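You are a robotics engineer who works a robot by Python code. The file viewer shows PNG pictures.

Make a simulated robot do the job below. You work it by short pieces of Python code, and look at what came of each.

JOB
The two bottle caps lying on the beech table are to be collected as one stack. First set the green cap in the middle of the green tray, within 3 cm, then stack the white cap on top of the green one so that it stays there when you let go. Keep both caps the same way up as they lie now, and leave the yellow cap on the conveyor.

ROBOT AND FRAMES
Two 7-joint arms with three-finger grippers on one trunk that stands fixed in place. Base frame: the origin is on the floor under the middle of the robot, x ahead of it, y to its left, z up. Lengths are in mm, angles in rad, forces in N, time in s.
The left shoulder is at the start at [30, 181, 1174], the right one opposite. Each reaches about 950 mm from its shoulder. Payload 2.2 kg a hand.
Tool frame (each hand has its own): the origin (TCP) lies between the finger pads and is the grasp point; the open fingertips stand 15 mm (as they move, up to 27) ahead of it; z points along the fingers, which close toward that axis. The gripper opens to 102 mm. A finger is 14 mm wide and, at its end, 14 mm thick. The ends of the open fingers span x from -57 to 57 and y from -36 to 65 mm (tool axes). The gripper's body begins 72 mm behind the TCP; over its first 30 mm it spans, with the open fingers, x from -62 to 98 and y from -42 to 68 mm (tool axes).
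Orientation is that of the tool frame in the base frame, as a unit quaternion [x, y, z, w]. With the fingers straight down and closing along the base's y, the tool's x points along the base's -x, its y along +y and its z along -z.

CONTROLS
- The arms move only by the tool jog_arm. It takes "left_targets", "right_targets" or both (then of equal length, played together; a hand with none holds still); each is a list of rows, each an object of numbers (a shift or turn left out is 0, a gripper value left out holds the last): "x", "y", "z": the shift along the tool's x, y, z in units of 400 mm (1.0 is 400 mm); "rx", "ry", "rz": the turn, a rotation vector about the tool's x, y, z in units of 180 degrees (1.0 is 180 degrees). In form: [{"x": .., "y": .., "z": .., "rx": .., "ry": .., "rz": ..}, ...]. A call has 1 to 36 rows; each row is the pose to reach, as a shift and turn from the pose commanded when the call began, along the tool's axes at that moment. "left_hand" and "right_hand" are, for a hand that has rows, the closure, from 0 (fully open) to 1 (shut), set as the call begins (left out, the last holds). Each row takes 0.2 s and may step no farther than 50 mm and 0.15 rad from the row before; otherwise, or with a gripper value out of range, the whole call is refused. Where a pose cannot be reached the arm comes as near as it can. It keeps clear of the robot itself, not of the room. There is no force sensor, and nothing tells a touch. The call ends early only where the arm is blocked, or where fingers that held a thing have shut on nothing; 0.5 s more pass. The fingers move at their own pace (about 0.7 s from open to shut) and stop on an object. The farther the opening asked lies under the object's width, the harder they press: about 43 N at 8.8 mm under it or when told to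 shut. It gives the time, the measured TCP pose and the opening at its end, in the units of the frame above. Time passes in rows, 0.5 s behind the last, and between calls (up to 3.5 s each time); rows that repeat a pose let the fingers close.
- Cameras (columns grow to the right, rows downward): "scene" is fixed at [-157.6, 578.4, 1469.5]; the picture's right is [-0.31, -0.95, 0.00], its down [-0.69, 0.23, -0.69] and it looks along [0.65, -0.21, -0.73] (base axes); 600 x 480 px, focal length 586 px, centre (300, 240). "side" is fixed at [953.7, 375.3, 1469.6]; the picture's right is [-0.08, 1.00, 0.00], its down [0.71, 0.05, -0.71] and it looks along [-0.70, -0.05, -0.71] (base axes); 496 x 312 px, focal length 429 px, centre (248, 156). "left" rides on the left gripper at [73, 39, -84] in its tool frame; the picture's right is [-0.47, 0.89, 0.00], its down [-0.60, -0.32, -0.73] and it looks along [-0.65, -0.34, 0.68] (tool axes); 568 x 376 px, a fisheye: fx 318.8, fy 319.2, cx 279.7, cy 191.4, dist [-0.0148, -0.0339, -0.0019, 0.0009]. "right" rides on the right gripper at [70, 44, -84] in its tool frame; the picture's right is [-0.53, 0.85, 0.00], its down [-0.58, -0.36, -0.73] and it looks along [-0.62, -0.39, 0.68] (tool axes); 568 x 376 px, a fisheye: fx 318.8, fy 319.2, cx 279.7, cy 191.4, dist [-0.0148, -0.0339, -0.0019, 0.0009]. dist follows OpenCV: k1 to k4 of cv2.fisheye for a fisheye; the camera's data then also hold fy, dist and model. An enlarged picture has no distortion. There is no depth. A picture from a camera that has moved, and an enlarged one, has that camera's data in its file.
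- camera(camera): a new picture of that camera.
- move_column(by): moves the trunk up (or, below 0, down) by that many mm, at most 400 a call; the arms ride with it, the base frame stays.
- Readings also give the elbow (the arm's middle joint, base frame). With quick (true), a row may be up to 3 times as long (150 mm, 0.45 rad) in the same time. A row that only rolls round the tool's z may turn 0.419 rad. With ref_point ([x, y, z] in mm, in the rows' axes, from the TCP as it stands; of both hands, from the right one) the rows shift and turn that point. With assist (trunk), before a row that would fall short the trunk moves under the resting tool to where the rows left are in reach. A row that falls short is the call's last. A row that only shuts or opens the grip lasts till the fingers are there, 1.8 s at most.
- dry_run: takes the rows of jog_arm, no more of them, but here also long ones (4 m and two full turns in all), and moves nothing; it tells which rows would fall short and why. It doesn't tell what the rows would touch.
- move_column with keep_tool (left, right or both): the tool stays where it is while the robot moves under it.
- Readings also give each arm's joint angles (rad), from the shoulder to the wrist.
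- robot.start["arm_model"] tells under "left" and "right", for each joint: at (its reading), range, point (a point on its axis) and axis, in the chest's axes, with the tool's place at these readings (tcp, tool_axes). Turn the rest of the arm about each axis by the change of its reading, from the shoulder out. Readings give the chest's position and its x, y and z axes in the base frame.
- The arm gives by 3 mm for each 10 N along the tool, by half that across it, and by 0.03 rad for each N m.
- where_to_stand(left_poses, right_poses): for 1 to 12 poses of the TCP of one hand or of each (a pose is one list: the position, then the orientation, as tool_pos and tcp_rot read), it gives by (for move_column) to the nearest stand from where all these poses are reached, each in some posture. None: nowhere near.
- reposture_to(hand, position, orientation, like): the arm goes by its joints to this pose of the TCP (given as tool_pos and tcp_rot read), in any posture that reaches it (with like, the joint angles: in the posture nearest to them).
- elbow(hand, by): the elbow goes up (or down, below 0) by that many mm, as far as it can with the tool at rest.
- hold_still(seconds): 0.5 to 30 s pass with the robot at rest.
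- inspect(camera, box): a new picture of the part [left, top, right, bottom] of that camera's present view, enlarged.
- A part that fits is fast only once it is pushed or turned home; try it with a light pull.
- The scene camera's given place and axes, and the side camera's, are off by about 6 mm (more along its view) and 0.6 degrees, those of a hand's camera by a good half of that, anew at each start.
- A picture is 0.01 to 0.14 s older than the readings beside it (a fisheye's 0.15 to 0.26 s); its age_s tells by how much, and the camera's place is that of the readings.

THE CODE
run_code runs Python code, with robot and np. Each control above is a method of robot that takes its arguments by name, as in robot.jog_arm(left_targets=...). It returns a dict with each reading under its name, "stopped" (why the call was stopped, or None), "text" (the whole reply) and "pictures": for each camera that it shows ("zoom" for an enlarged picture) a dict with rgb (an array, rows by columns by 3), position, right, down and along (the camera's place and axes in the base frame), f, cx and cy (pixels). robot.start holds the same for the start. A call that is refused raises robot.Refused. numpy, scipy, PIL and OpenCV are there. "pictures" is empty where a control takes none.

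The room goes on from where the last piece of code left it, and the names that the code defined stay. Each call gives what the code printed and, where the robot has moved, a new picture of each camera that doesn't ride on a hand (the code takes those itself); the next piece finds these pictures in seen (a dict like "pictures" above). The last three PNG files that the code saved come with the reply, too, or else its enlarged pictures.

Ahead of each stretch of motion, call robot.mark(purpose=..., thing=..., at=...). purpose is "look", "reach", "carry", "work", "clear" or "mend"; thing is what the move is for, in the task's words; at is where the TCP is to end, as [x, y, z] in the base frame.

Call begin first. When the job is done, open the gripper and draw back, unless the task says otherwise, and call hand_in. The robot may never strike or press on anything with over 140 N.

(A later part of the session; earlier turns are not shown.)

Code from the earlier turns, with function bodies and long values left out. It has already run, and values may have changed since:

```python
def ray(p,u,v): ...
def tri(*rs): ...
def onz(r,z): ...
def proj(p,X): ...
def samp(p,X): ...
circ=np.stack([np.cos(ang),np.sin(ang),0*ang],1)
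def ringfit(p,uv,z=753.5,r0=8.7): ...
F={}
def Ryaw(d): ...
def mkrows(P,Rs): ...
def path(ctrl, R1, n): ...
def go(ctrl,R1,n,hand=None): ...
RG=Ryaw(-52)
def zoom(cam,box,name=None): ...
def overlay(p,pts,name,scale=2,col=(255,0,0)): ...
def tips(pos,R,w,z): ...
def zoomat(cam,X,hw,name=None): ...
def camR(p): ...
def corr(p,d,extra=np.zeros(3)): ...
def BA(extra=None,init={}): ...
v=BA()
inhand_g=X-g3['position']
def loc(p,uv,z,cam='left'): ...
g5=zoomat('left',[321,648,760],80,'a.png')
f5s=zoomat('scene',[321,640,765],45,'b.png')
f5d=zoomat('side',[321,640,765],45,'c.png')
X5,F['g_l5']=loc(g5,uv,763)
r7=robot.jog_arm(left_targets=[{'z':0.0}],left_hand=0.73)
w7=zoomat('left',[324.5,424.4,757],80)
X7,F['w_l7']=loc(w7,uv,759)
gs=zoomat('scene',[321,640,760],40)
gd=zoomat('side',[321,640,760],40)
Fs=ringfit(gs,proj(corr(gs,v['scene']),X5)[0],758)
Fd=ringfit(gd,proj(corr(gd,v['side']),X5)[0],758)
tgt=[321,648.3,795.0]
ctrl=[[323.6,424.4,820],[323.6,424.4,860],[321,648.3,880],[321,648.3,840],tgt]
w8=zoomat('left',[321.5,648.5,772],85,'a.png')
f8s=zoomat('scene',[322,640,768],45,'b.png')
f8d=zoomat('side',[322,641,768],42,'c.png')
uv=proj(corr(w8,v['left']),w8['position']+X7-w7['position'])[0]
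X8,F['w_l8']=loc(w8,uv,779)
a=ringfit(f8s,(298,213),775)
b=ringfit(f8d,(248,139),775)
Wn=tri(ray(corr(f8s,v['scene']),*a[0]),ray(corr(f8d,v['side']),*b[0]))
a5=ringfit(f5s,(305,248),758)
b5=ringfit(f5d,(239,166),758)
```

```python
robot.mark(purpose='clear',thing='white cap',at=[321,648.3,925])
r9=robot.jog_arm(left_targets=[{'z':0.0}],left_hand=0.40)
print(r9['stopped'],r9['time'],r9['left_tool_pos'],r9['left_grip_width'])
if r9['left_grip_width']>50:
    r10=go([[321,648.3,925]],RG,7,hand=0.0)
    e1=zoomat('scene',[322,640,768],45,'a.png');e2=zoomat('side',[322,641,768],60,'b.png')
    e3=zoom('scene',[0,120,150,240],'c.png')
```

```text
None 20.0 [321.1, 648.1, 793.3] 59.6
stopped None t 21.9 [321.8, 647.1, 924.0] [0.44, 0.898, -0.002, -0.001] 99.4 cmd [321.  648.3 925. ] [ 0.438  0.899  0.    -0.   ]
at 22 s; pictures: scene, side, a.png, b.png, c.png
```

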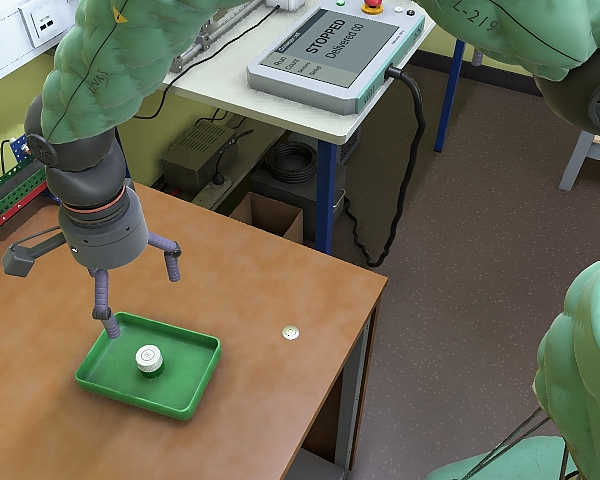

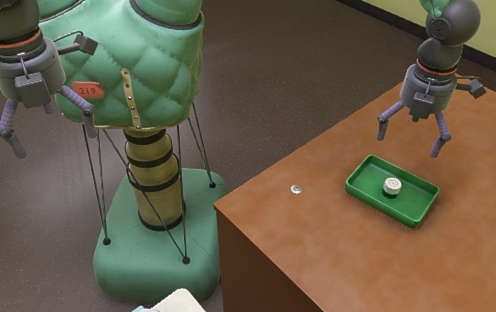

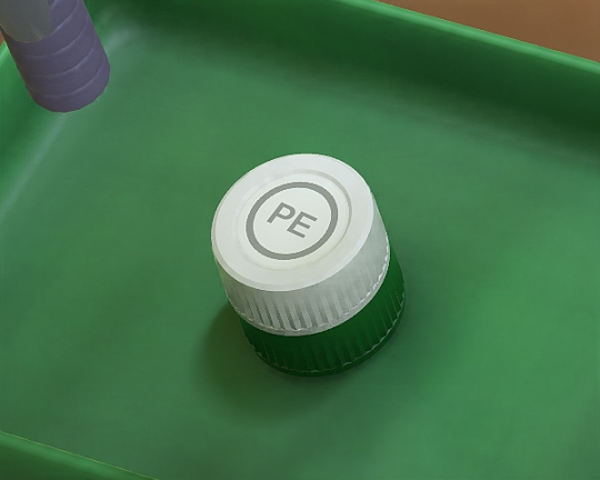

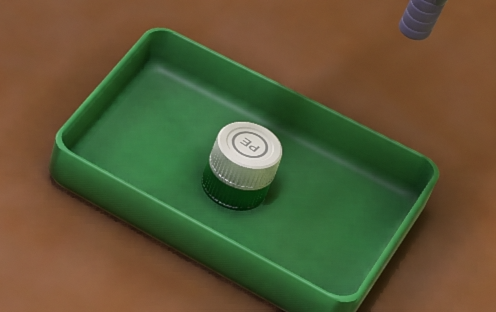

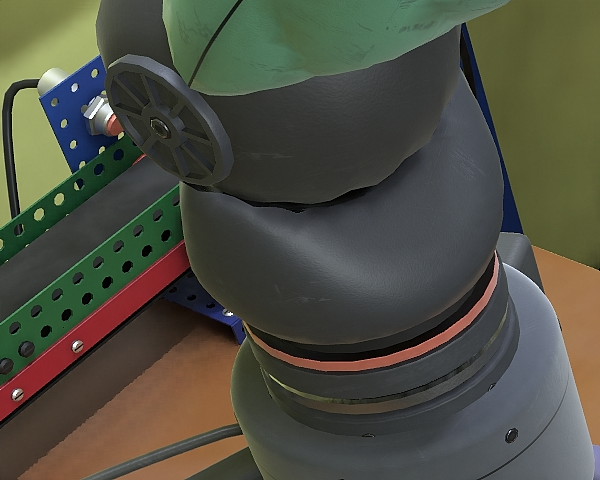

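Request:
hand_in()

```text
Handed in.
```

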